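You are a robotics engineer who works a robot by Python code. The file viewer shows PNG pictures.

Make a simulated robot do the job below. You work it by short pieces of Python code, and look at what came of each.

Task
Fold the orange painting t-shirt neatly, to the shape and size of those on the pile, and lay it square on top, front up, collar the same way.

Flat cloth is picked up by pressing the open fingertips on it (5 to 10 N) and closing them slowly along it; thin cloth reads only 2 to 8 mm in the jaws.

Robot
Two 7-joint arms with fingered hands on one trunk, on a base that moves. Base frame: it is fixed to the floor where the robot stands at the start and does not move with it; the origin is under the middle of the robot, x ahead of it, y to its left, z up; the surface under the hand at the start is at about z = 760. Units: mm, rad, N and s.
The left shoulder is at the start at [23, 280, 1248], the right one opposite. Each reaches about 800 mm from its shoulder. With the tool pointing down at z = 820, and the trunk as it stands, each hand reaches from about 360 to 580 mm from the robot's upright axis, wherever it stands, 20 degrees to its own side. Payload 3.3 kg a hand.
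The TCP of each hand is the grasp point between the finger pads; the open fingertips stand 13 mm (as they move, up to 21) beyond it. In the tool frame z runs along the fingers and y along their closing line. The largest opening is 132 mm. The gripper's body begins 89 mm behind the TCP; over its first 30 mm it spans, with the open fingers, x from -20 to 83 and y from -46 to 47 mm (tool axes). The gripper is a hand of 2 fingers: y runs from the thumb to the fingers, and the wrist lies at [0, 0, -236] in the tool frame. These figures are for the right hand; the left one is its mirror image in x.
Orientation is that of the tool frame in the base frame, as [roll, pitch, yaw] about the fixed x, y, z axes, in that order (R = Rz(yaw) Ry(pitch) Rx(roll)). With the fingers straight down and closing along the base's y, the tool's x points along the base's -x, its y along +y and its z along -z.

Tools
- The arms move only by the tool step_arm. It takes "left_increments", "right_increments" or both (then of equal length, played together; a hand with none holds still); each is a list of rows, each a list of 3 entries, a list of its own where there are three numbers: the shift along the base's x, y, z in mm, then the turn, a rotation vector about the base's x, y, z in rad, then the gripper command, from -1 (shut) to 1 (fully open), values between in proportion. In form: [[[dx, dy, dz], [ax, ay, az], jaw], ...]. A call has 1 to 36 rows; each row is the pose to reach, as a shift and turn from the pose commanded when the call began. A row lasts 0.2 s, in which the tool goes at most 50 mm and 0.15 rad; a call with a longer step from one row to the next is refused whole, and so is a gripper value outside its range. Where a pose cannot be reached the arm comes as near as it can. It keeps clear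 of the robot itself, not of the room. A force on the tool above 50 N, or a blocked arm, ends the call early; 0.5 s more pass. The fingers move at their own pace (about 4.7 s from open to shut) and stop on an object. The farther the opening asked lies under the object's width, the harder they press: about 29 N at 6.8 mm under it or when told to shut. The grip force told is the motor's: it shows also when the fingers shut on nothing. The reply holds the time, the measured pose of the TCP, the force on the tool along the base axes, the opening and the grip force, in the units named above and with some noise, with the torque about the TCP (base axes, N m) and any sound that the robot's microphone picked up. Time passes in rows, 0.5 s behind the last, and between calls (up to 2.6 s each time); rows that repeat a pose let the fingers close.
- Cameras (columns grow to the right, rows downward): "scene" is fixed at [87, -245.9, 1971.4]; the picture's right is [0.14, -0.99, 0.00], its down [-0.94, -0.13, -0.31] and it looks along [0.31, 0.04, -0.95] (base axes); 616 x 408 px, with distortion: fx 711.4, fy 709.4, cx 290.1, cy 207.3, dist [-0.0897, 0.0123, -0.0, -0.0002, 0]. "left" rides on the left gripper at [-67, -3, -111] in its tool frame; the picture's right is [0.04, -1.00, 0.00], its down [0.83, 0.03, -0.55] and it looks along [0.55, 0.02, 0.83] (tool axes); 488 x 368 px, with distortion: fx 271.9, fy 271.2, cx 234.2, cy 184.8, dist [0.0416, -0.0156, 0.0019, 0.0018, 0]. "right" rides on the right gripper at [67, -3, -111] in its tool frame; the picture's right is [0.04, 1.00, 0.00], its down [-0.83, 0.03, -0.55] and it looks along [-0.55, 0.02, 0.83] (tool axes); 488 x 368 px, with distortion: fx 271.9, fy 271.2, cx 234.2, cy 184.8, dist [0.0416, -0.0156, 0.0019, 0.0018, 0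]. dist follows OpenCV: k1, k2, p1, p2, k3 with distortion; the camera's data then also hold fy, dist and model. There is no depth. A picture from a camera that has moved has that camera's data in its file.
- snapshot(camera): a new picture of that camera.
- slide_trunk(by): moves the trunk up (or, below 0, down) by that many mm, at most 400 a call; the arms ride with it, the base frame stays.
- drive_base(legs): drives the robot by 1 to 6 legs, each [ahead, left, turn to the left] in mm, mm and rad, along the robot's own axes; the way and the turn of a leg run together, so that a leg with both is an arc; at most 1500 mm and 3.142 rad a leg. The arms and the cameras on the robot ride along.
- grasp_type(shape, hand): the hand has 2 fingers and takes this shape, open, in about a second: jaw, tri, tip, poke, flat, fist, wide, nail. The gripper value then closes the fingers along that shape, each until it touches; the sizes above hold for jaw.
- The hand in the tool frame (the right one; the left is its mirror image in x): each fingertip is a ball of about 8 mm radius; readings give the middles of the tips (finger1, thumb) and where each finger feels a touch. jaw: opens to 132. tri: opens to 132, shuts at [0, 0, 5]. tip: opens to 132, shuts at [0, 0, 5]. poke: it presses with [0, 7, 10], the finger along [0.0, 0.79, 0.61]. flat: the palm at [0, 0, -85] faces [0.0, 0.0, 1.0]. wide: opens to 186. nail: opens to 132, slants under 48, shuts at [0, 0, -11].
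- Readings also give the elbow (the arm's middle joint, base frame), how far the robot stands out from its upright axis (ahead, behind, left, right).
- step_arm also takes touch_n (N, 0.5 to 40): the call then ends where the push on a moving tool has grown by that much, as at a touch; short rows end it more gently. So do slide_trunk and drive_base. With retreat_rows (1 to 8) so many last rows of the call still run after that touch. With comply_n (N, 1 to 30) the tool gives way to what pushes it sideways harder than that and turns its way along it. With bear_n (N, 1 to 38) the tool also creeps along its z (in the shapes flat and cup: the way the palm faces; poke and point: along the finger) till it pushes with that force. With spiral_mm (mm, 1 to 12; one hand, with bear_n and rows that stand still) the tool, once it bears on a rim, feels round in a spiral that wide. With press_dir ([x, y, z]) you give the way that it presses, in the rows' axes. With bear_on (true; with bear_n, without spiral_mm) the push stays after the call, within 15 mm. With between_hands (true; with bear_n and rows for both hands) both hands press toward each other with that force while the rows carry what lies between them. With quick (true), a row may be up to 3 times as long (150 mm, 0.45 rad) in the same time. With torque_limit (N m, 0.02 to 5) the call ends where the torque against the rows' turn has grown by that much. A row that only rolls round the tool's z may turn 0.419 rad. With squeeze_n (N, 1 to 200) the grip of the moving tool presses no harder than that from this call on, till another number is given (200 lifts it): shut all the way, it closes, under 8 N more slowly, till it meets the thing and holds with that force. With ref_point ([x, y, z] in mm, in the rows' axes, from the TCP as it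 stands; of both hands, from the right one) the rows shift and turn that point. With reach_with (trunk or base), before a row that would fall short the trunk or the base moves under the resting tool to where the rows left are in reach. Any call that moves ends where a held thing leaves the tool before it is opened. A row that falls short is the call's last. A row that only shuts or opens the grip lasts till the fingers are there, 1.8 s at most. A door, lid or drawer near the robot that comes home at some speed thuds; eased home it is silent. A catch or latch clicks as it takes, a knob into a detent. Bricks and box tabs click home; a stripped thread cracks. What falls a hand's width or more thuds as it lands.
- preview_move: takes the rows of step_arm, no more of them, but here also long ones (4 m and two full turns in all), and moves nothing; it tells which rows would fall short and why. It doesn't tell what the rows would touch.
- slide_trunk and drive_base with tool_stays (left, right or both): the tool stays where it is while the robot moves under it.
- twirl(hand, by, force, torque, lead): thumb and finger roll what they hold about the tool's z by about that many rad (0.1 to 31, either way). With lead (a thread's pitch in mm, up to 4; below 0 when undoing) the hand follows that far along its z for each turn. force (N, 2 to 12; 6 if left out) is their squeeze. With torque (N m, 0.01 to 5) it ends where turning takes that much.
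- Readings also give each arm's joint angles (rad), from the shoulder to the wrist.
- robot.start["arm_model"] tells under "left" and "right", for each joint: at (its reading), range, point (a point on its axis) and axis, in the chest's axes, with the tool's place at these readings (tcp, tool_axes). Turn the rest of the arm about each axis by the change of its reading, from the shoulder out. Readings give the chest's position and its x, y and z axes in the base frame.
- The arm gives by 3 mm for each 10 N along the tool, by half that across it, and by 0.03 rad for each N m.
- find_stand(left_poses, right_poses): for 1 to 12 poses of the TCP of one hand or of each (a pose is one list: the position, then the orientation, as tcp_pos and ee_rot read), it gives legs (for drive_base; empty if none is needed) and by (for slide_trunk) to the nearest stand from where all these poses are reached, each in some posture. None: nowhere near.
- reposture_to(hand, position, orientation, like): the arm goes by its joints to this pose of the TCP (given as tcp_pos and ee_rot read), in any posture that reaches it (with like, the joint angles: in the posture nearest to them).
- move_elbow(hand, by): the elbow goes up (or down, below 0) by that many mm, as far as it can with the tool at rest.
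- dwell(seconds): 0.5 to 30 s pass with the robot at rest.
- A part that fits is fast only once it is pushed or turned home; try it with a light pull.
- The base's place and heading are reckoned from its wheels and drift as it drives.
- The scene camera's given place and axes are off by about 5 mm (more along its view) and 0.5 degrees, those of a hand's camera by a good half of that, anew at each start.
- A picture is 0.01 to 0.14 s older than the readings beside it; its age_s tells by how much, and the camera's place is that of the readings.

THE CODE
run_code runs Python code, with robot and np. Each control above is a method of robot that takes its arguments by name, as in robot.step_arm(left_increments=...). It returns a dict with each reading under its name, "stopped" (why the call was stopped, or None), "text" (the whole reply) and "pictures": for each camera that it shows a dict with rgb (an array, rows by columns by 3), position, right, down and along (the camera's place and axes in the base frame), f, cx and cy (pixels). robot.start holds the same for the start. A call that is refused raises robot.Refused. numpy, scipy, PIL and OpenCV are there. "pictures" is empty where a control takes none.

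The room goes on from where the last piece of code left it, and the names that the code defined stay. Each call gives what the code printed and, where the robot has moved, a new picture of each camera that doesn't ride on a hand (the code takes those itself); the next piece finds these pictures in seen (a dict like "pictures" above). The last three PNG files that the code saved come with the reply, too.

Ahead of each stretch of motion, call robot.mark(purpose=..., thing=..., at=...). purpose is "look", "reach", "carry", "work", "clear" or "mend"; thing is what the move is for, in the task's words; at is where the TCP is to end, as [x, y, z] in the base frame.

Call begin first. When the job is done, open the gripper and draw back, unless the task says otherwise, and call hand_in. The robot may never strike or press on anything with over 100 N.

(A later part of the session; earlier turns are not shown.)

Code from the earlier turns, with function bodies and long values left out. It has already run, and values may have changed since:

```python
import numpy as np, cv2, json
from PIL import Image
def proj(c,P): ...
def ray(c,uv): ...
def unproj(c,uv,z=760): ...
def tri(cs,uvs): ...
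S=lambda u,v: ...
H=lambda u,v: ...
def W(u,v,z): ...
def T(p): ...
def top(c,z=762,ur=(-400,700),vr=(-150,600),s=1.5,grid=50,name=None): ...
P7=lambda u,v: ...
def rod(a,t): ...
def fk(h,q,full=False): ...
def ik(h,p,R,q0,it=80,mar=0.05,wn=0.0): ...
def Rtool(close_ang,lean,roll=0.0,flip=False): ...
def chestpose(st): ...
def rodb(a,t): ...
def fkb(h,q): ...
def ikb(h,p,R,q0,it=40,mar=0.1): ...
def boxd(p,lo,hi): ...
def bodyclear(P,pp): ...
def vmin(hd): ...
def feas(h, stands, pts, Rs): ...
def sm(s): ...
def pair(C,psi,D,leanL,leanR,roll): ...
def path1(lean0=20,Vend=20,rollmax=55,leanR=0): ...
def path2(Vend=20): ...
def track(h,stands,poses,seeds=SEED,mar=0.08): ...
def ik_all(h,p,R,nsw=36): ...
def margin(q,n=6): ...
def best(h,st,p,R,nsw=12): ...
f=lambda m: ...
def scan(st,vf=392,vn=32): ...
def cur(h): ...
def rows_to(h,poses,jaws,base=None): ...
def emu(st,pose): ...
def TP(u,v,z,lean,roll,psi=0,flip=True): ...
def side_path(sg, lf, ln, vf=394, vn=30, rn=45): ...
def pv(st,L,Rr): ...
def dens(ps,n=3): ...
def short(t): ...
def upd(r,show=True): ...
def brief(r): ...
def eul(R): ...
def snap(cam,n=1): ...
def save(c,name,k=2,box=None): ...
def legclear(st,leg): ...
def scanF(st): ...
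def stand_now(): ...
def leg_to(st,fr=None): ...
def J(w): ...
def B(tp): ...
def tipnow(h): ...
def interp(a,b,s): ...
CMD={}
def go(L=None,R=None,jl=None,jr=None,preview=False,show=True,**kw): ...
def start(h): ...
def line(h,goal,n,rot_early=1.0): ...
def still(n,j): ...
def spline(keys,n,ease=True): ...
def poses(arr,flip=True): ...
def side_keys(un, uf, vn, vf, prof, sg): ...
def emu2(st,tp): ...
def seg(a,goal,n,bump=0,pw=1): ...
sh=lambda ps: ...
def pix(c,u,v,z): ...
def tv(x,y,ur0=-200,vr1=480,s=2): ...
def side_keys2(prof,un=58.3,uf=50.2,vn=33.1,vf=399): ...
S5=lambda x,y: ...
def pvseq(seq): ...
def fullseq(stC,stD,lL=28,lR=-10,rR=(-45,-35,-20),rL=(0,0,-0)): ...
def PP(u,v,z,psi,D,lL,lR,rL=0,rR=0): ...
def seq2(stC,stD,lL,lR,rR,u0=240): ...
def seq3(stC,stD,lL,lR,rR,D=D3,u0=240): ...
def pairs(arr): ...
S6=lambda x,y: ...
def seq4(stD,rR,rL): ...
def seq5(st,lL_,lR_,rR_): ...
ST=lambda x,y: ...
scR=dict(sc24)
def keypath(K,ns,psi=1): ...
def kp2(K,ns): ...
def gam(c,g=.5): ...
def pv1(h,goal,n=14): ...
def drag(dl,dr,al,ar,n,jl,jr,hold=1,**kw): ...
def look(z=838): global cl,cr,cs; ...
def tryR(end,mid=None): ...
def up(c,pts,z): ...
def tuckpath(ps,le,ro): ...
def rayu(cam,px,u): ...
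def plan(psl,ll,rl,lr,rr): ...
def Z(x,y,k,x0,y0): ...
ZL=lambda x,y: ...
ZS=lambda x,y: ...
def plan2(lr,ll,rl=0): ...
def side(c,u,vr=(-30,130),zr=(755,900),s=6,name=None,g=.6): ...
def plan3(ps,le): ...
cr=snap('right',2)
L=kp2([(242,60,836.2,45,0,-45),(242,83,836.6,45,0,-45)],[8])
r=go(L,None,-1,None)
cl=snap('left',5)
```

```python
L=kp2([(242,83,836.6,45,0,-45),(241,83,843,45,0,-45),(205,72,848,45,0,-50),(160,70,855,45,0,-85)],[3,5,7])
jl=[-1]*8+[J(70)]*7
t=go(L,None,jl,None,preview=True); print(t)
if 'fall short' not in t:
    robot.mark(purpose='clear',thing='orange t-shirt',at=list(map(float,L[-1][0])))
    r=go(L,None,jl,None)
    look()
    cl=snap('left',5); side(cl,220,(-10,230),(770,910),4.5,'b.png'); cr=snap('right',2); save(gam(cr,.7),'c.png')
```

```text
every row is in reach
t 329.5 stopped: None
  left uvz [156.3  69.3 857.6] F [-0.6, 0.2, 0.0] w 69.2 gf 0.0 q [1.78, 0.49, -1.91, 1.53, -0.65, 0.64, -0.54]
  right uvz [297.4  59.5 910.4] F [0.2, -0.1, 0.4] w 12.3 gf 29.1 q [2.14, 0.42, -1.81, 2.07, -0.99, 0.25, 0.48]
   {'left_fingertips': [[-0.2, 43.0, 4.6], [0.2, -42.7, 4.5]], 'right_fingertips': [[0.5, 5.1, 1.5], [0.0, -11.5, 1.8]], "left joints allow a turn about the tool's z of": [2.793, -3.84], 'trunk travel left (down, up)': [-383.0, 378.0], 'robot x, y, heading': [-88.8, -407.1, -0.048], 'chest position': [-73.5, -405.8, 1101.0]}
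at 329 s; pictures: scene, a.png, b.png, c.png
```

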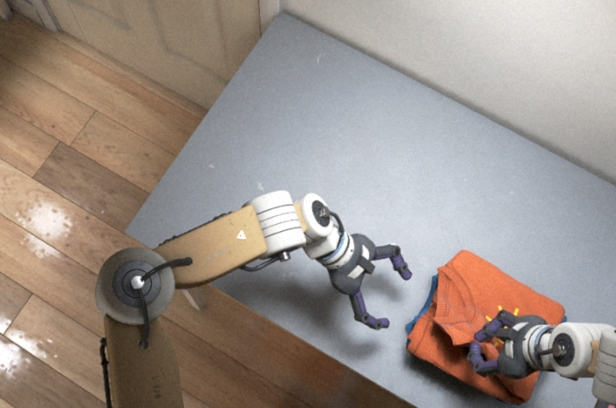

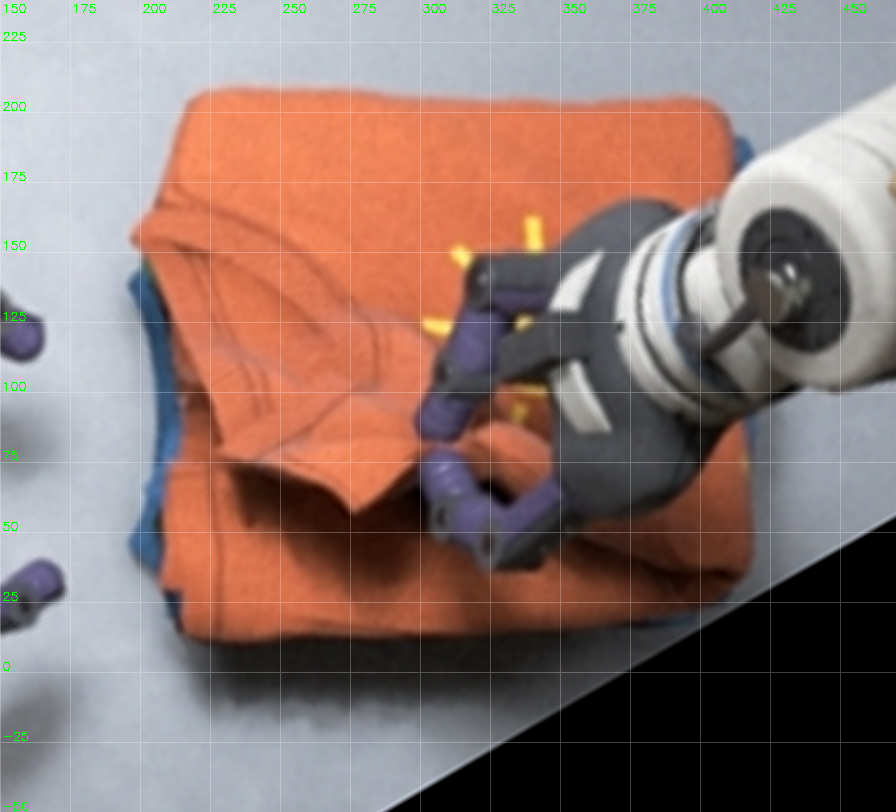

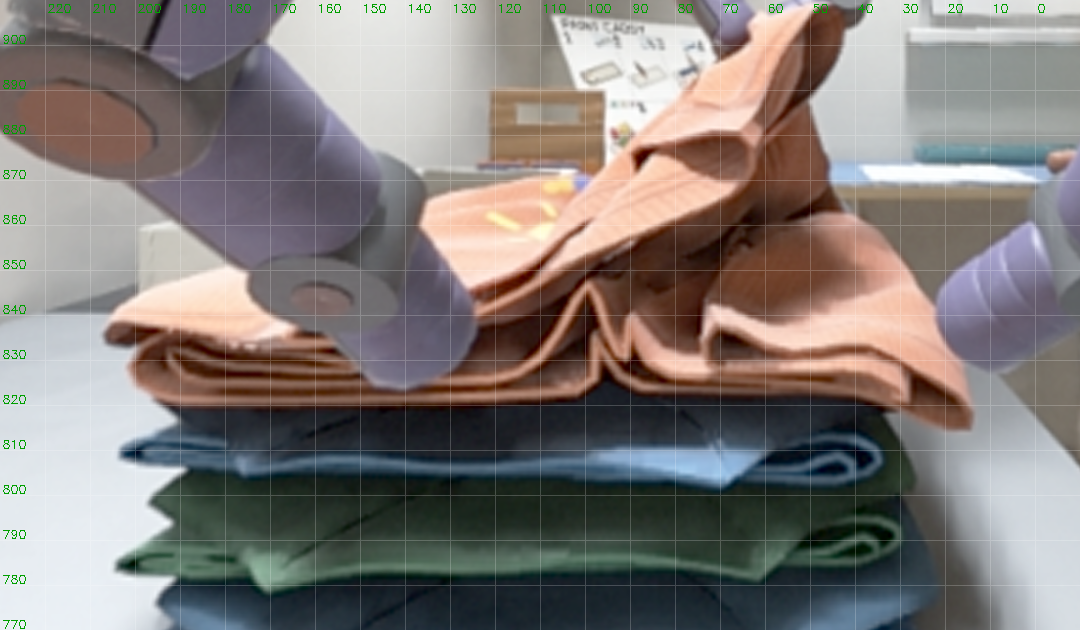

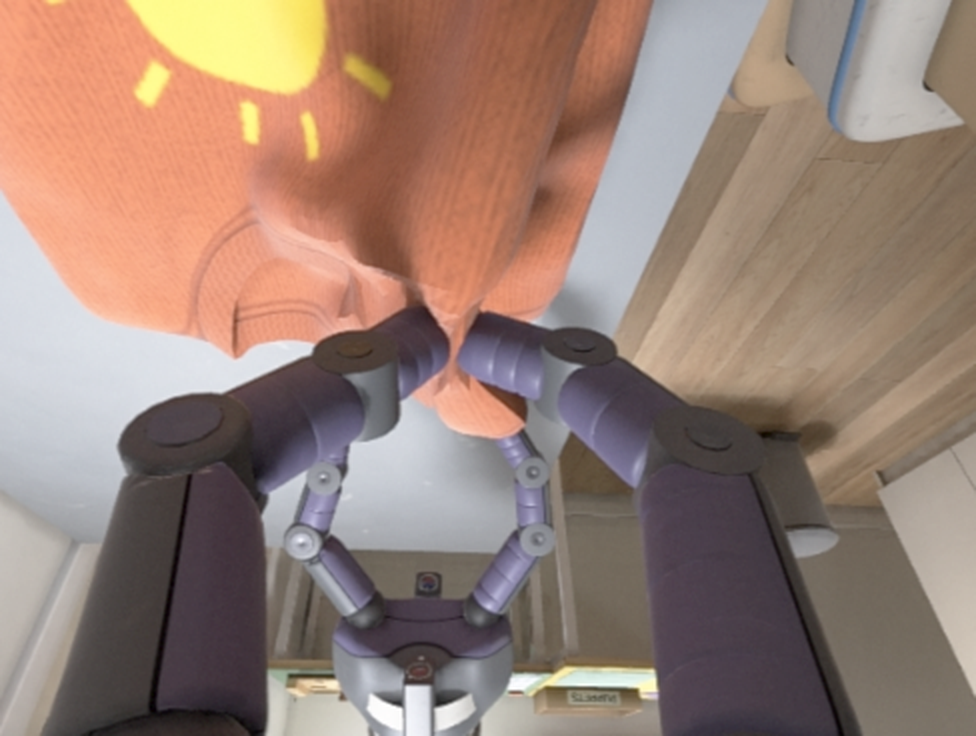

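```python
R=kp2([(296,60,905,-20,0,-87),(284,44,878,-20,0,-87),(278,38,856,-20,0,-88),(277,39,846,-20,0,-88)],[4,4,3])
robot.mark(purpose='mend',thing='orange t-shirt',at=list(map(float,R[-1][0])))
r=go(None,R,None,-1)
print(tipnow('right'))
look()
cl=snap('left',5); side(cl,220,(-10,230),(770,910),4.5,'b.png'); cr=snap('right',2); save(gam(cr,.7),'c.png')
```

```text
t 332.0 stopped: None
  left uvz [156.3  69.8 857.3] F [-0.6, 0.1, 0.0] w 69.2 gf 0.0 q [1.78, 0.49, -1.91, 1.52, -0.65, 0.64, -0.53]
  right uvz [277.9  38.7 851.1] F [0.3, -0.2, 1.0] w 12.3 gf 28.9 q [1.99, 0.32, -1.85, 2.09, -0.95, 0.04, 0.53]
   {'left_fingertips': [[-0.2, 43.0, 4.6], [0.2, -42.7, 4.5]], 'right_fingertips': [[0.5, 5.1, 1.5], [0.0, -11.5, 1.8]], "right joints allow a turn about the tool's z of": [2.443, -3.665], 'trunk travel left (down, up)': [-383.0, 378.0], 'robot x, y, heading': [-88.8, -407.1, -0.048], 'chest position': [-73.6, -405.5, 1101.0]}
[276.12546331  38.59910643 846.40830698]
at 332 s; pictures: scene, a.png, b.png, c.png
```

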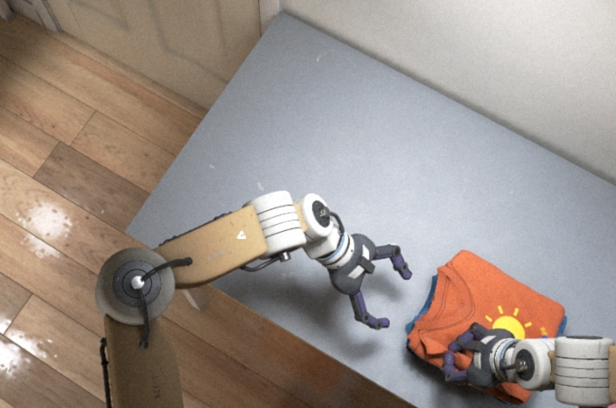

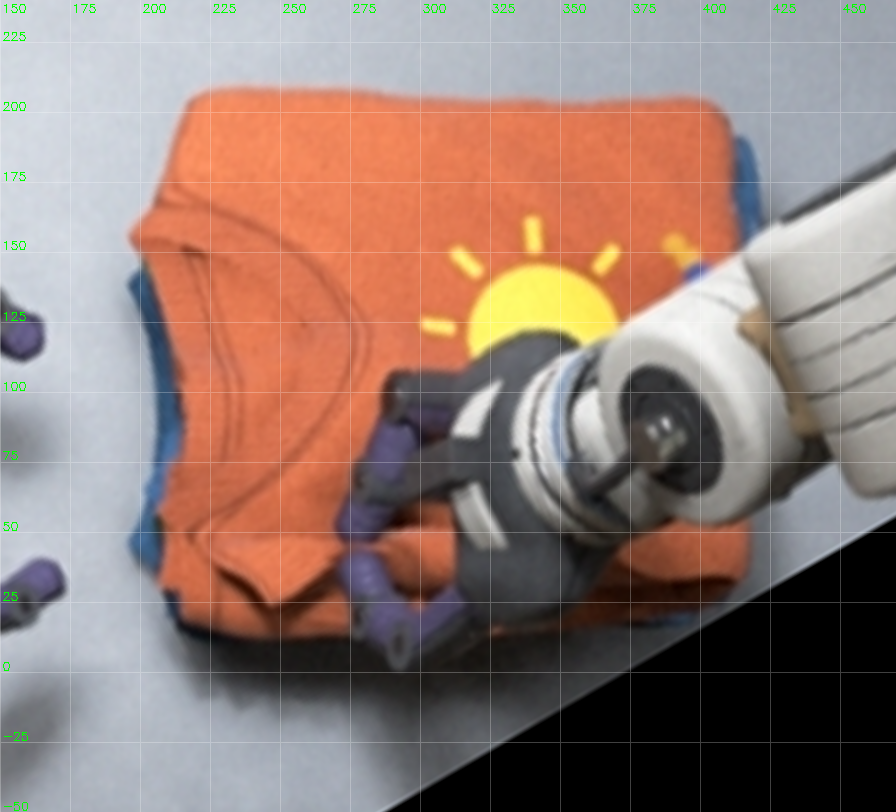

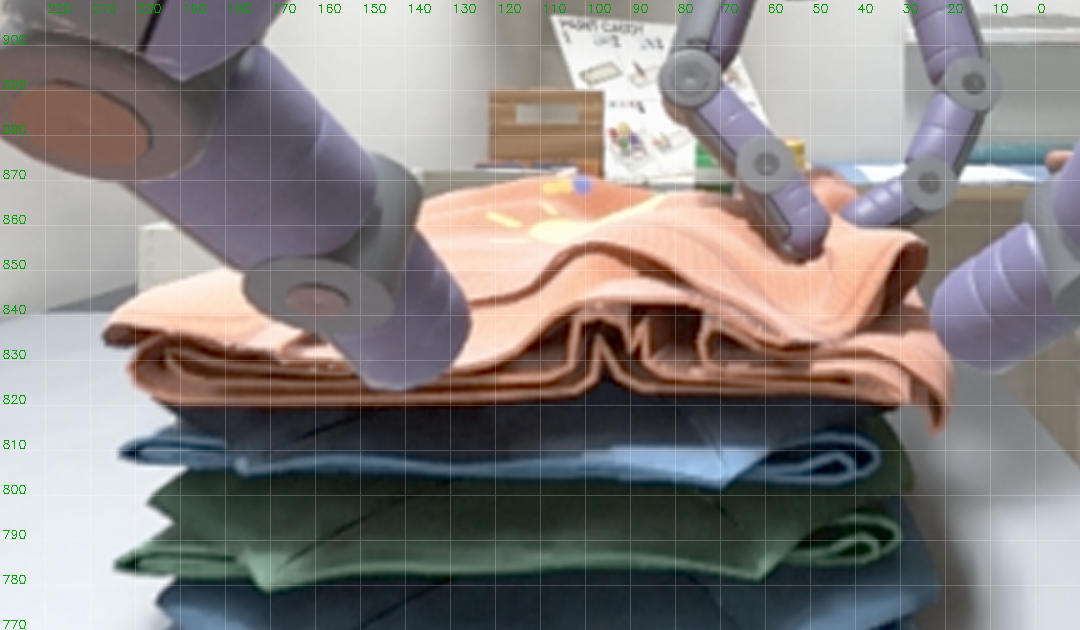

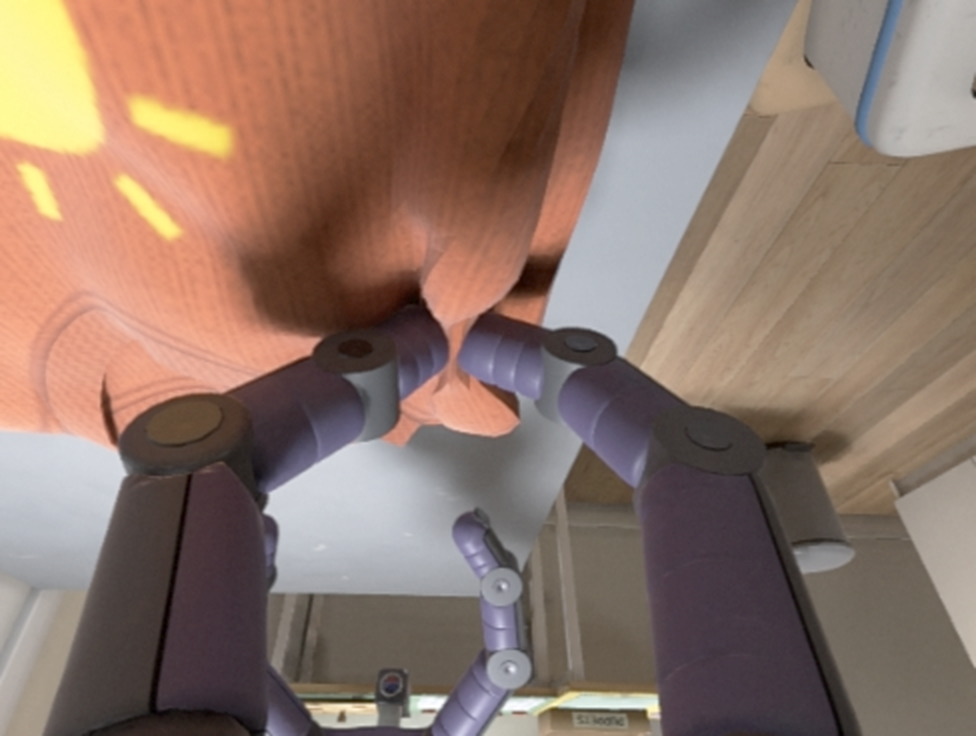

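```python
R=kp2([(277,39,846,-20,0,-88),(277,35,848,-20,0,-88),(277,29,853,-20,0,-88),(283,28,890,-20,0,-88),(385,75,915,-22,0,-89),(470,115,890,-26,0,-90)],[3,3,4,6,6])
js=[J(20),J(26),J(32),J(38)]+[J(42)]*6+[J(90)]*12
t=go(None,R,None,js,preview=True); print(t)
if 'fall short' not in t:
    R=R[:11]; js=js[:11]
    robot.mark(purpose='clear',thing='orange t-shirt',at=list(map(float,R[-1][0])))
    R=kp2([(277,39,846,-20,0,-88),(277,35,848,-20,0,-88),(277,29,853,-20,0,-88),(283,28,890,-20,0,-88),(385,75,915,-22,0,-89),(470,115,890,-26,0,-90)],[3,3,4,6,6])
    js=[J(20),J(26),J(32),J(38)]+[J(42)]*6+[J(90)]*12
    robot.mark(purpose='clear',thing='orange t-shirt',at=list(map(float,R[-1][0])))
    r=go(None,R,None,js)
    look()
    cl=snap('left',5); side(cl,220,(-10,230),(770,910),4.5,'b.png'); cr=snap('right',3); save(gam(cr,.8),'c.png')
```

```text
every row is in reach
t 337.9 stopped: None
  left uvz [157.4  70.2 857.4] F [-0.5, 0.2, 0.0] w 69.2 gf 0.1 q [1.77, 0.49, -1.91, 1.52, -0.65, 0.64, -0.54]
  right uvz [471.8 114.8 894.7] F [0.7, -0.4, 0.5] w 88.0 gf 0.0 q [2.16, 1.14, -1.91, 2.24, -1.09, 0.3, -0.02]
   {'left_fingertips': [[-0.2, 43.0, 4.6], [0.2, -42.7, 4.5]], 'right_fingertips': [[0.0, 52.4, 6.0], [0.2, -53.2, 5.1]], "right joints allow a turn about the tool's z of": [2.967, -2.967], 'trunk travel left (down, up)': [-383.0, 378.0], 'robot x, y, heading': [-88.8, -407.1, -0.048], 'chest position': [-74.2, -406.8, 1101.1]}
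at 338 s; pictures: scene, a.png, b.png, c.png
```

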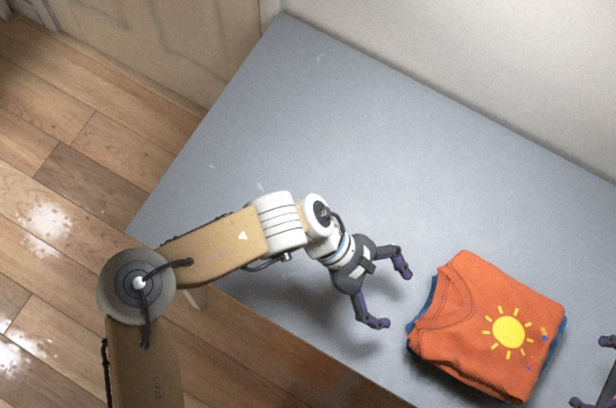

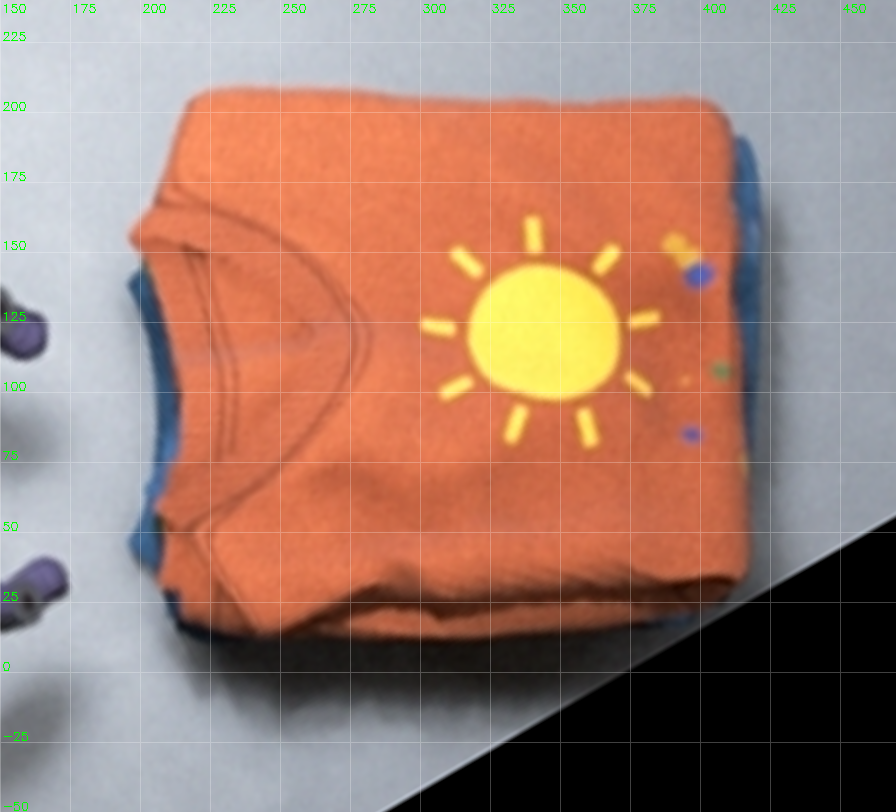

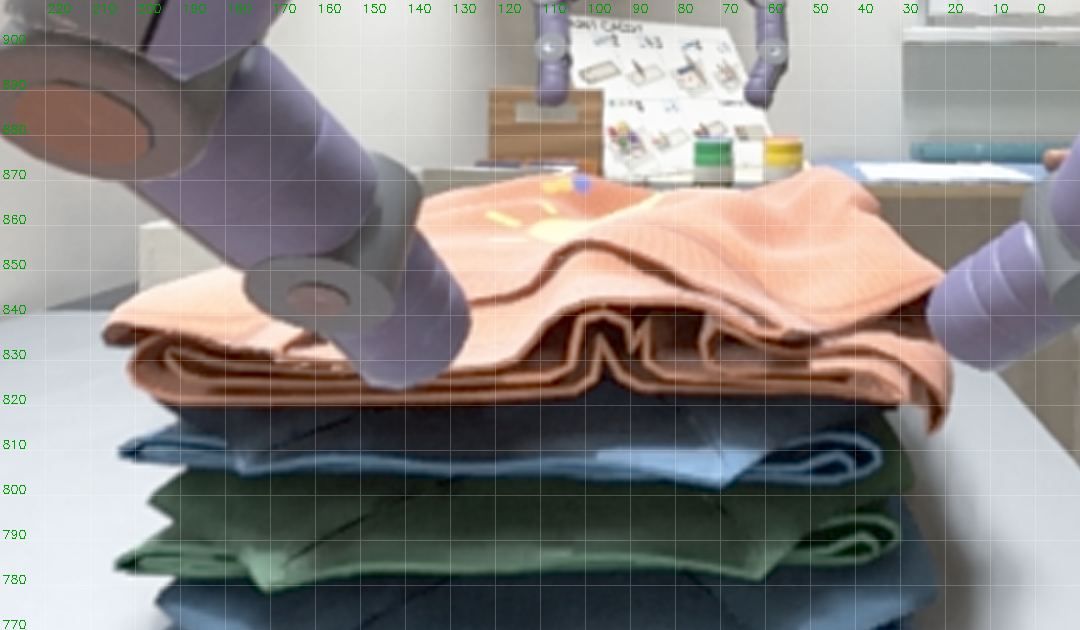

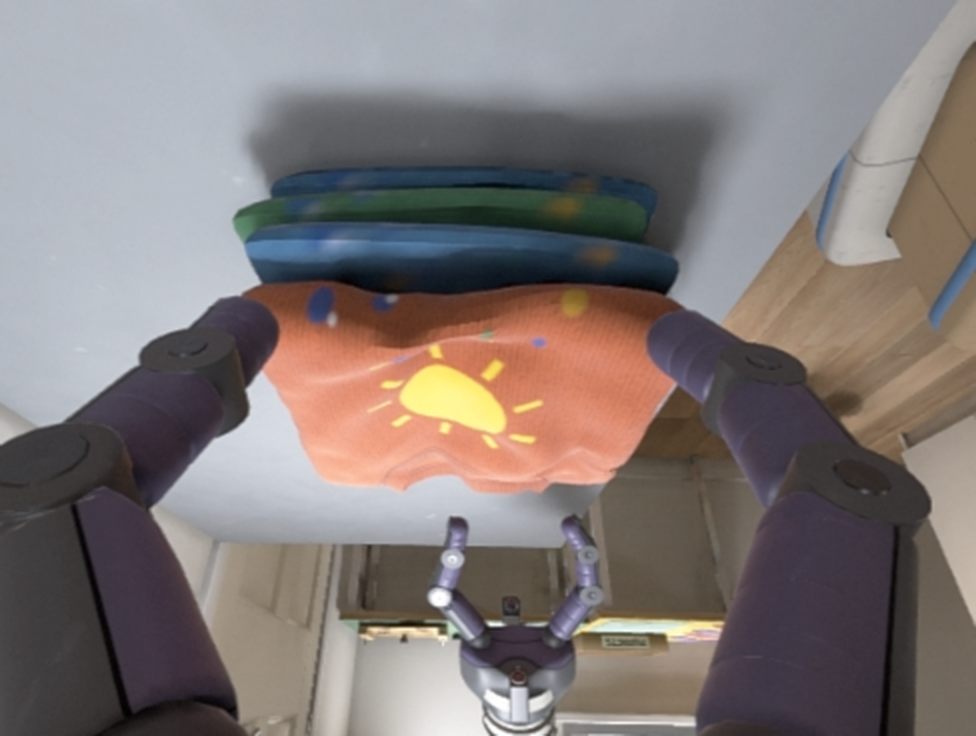

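```python
cs=snap('scene',6); c=dict(scR); c['rgb']=cs['rgb']; cr=snap('right',6); cl=snap('left',6)
save(gam(cr,.85),'c.png',5,(110,130,360,260)); save(gam(c,.9),'a.png',6,(400,240,575,408))
def sp(u,v,z=838): return pix(c,u,v,z)
for n,s,p in(('blue dot',(399,142),(400,359)),('green',(407,107),(487,334)),('small blue',(396,85),(539,343))):
    P,e=tri([c,cr],[np.ravel(sp(*s)),H(*p)]); print(n,T(P).round(0),np.round(e,1))
print(T(cl['position']),T(cr['position']))
side(cl,290,(-10,230),(790,900),4.5,'b.png',g=.9);
```

```text
blue dot [396. 139. 852.] [1.6 1.6]
green [405. 106. 845.] [1. 1.]
small blue [395.  85. 842.] [0.6 0.6]
[ 31.85066623  62.0872375  889.1       ] [580.03421801 117.13733791 965.5       ]
at 338 s; pictures: c.png, a.png, b.png
```

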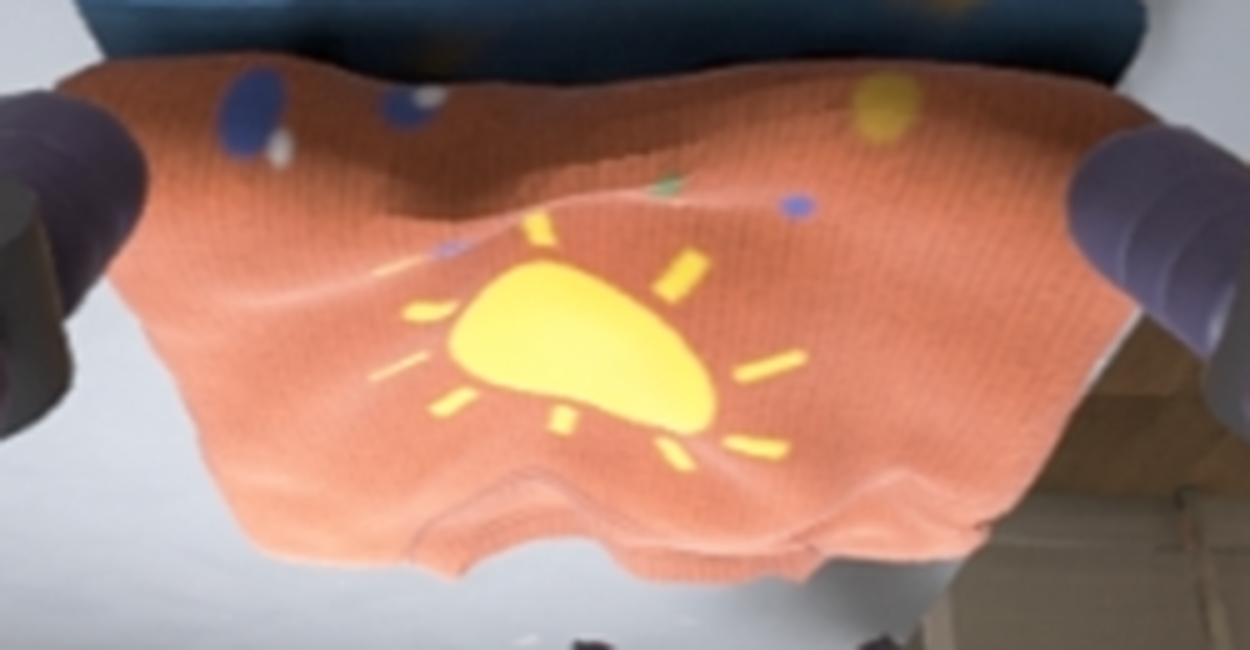

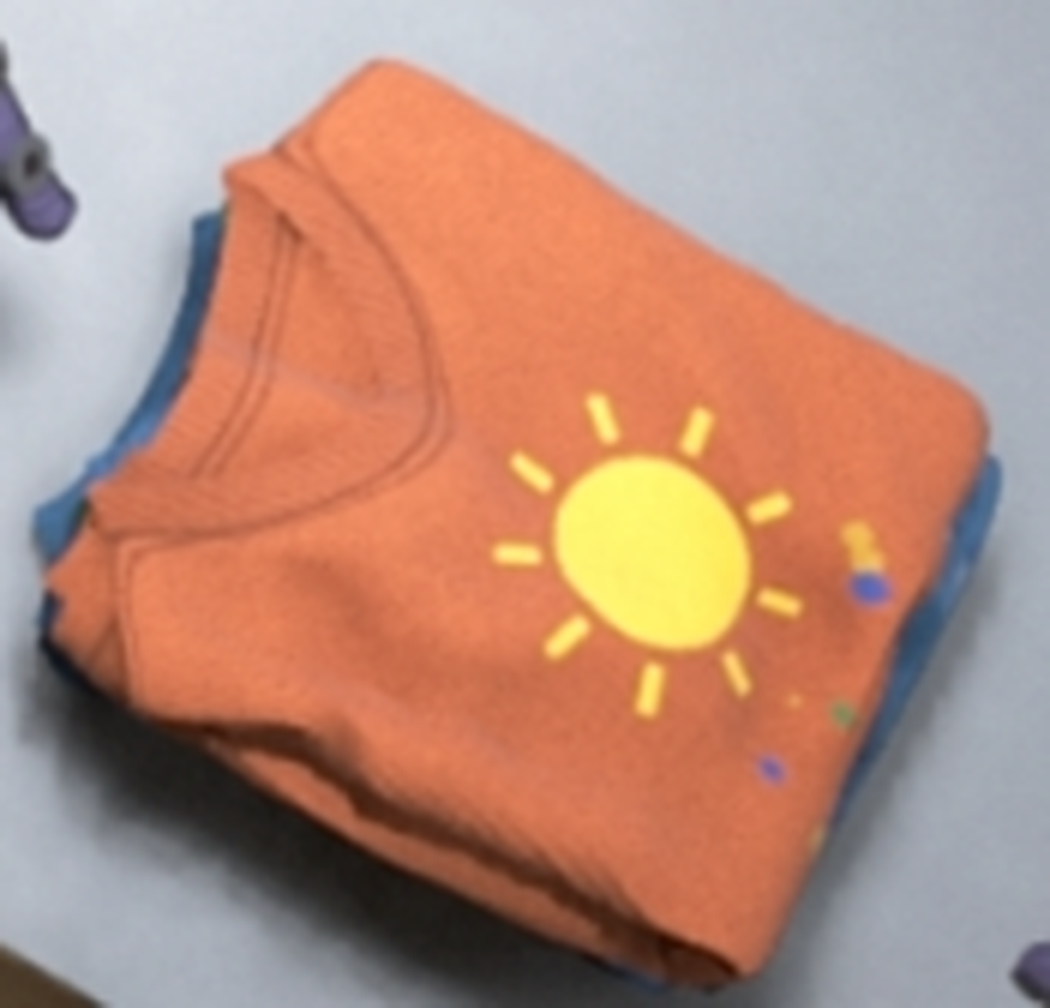

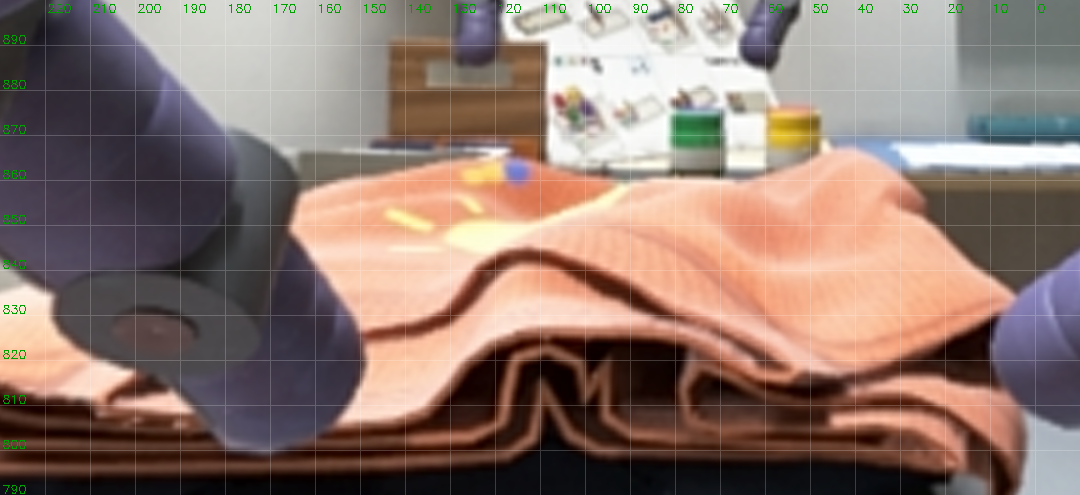

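```python
look()
print(tipnow('left'), tipnow('right'))
print(CMD)
```

```text
[160.89985601  70.4891823  853.84545525] [469.62324028 114.85510833 890.19776486]
{'left': (array([ 330.00981611, -373.86394712,  858.53553391]), array([[-0.21733395, -0.9515944 , -0.21733395],
       [-0.67287886,  0.30735662, -0.67287886],
       [ 0.70710678,  0.        , -0.70710678]])), 'right': (array([ 248.89516151, -682.3255004 ,  894.49397023]), array([[-0.34974229, -0.92118541,  0.17058071],
       [-0.82795596,  0.38912395,  0.4038211 ],
       [-0.43837115,  0.        , -0.89879405]]))}
at 338 s; pictures: b.png, c.png, a.png
```

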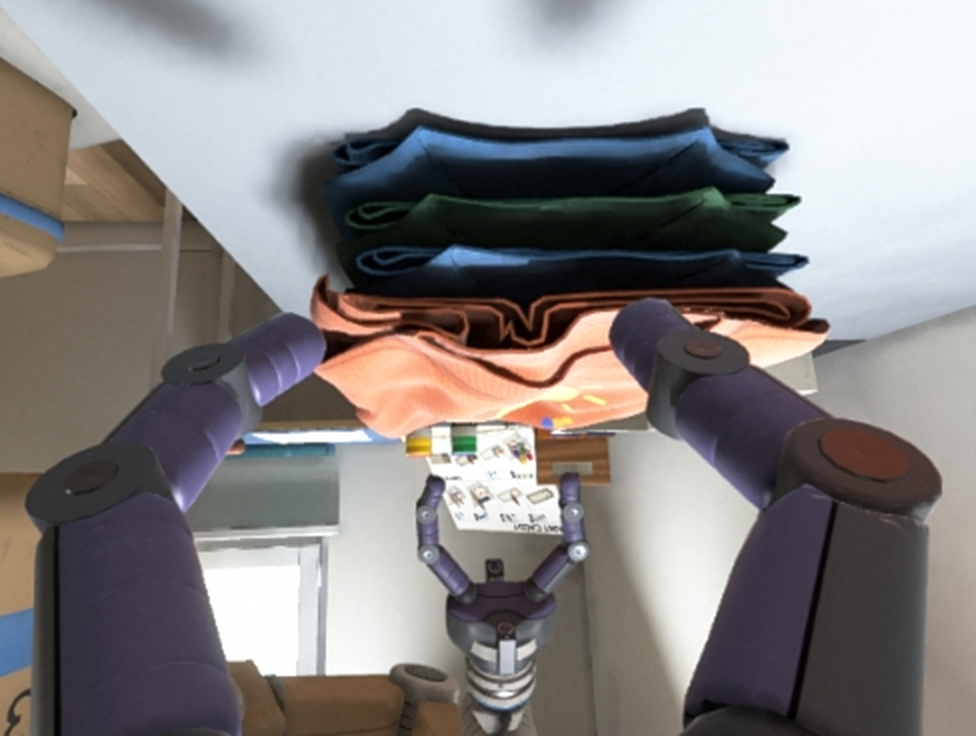

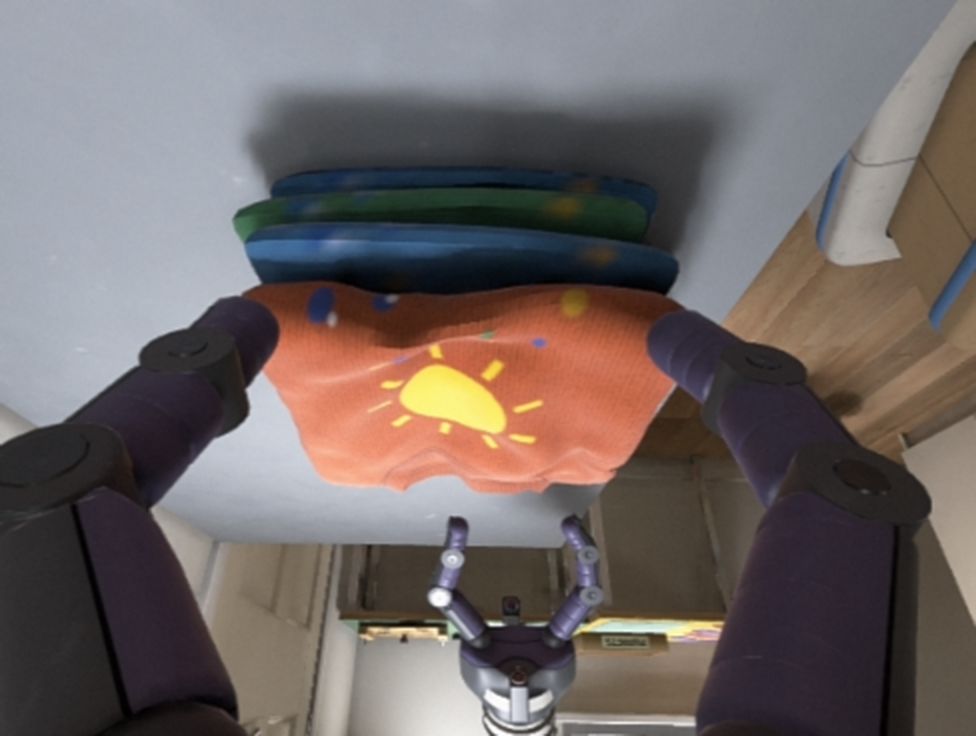

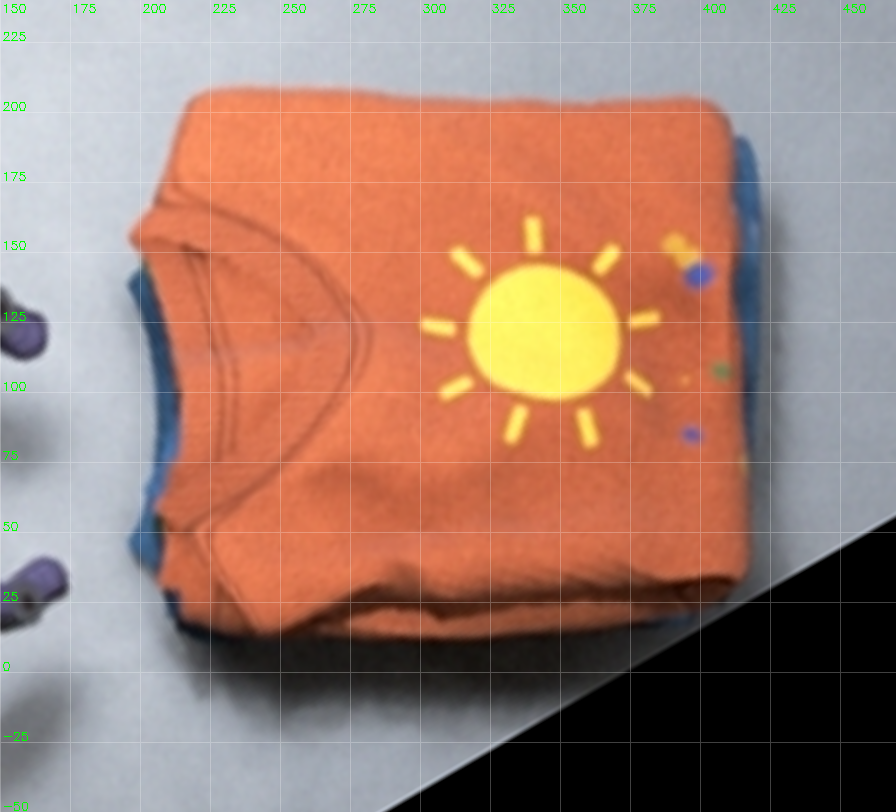

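```python
a=side(cl,290,(-10,230),(790,890),4,None,.9)
b=side(cr,290,(-10,230),(790,890),4,None,.9)
Image.fromarray(np.vstack([a,b])).save('a.png')
a=side(cl,205,(-10,230),(790,890),4,None,.9)
b=side(cr,400,(-10,230),(790,890),4,None,.9)
Image.fromarray(np.vstack([a,b])).save('b.png')
save(cs,'c.png')
print(T(np.array(cl['position'])),T(np.array(cr['position'])),T(np.array(scR['position'])))
```

```text
[ 31.85066623  62.0872375  889.1       ] [580.03421801 117.13733791 965.5       ] [ 128.49703115 -200.5146738  1971.4       ]
at 338 s; pictures: a.png, b.png, c.png
```

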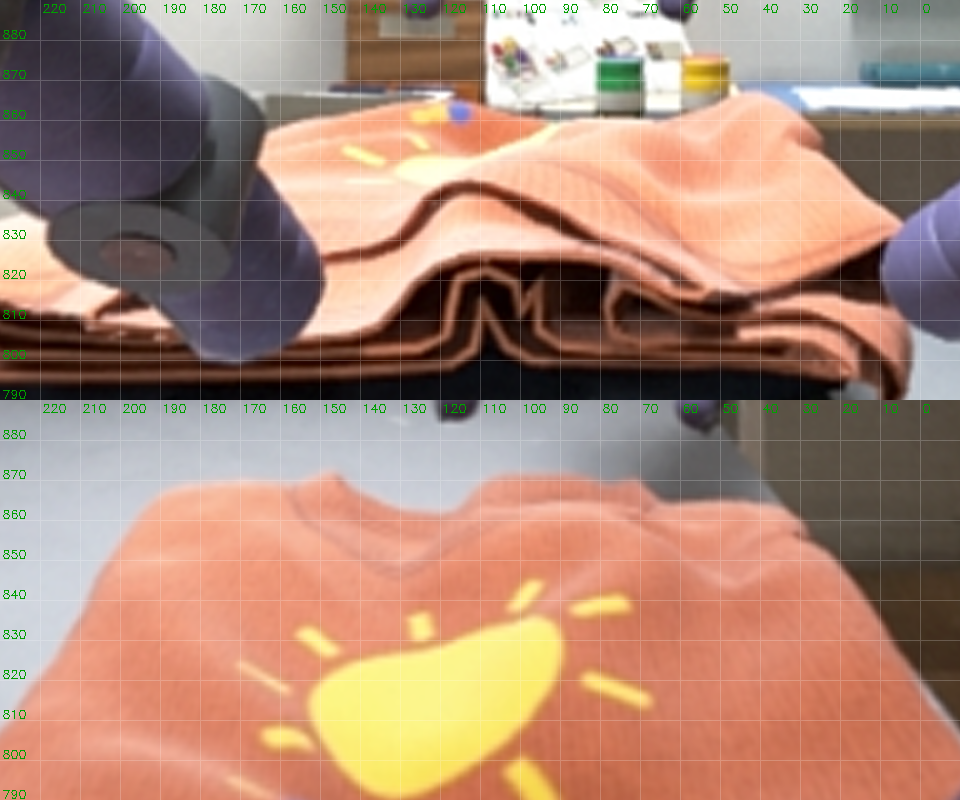

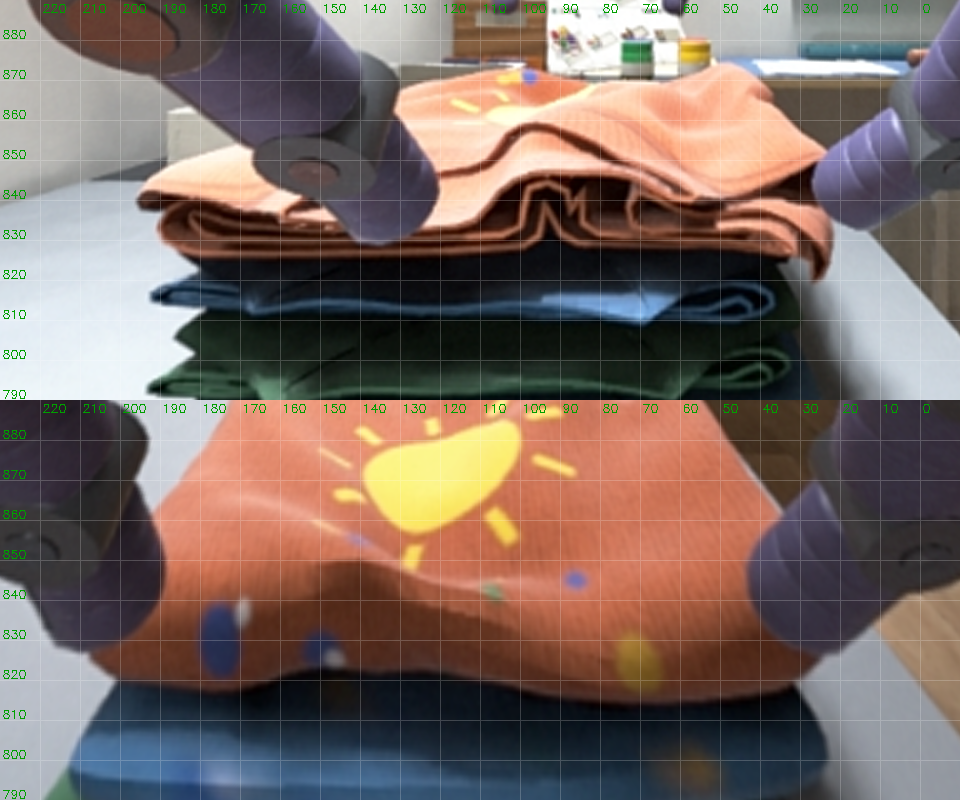

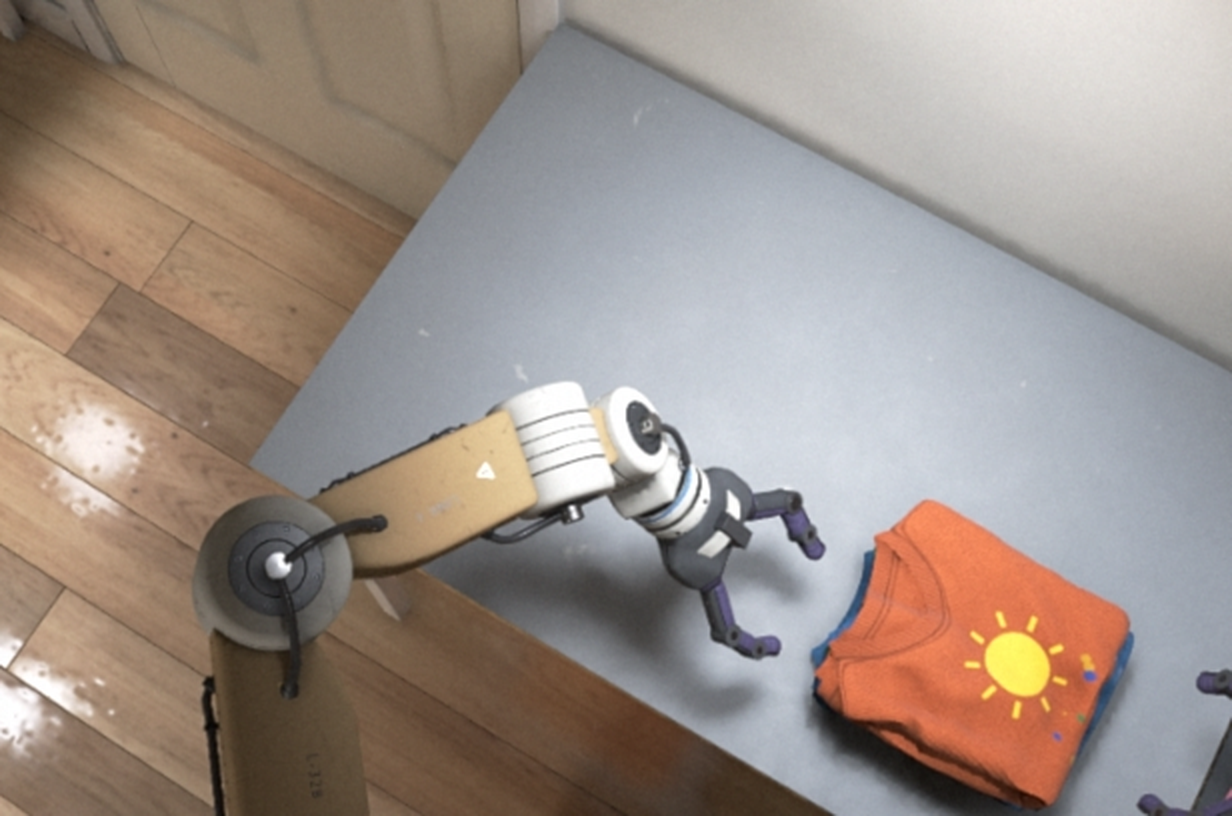

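```python
K=[(470,115,890,-26,0,-90),(400,85,902,-23,0,-90),(305,46,893,-20,0,-90),(296,43,880,-20,0,-90)]
R=kp2(K,[5,7,4])
print(go(R=R,jr=-1,preview=True))
R2=kp2([K[-1],(294,40,851,-20,0,-90)],[6])
print(go(R=R+R2,jr=-1,preview=True))
```

```text
every row is in reach
every row is in reach
at 338 s; pictures: scene
```

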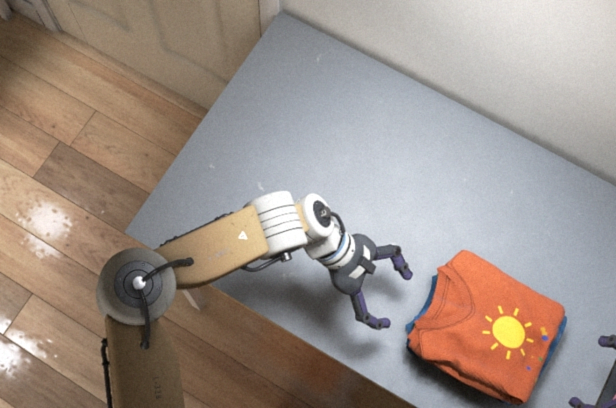

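```python
robot.mark(purpose='reach',thing='orange t-shirt',at=W(296,43,880).tolist())
r=go(R=R,jr=-1)
print(tipnow('right'))
look()
side(cl,295,(-10,230),(790,910),4,'c.png',.9)
```

```text
t 342.3 stopped: None
  left uvz [156.4  69.9 857.4] F [-0.4, 0.1, 0.1] w 69.2 gf 0.1 q [1.78, 0.49, -1.91, 1.52, -0.65, 0.64, -0.53]
  right uvz [297.8  42.3 885. ] F [0.3, -0.1, 0.4] w 14.4 gf 0.1 q [2.08, 0.4, -1.81, 2.16, -0.99, 0.12, 0.61]
   {'left_fingertips': [[-0.2, 43.0, 4.6], [0.2, -42.7, 4.5]], 'right_fingertips': [[-0.6, 3.8, 5.7], [0.0, -29.0, 5.4]], "right joints allow a turn about the tool's z of": [2.443, -3.665], 'trunk travel left (down, up)': [-383.0, 378.0], 'robot x, y, heading': [-88.8, -407.1, -0.048], 'chest position': [-73.7, -405.6, 1100.7]}
[296.0758561   42.33485658 880.30830142]
at 343 s; pictures: scene, b.png, a.png, c.png
```

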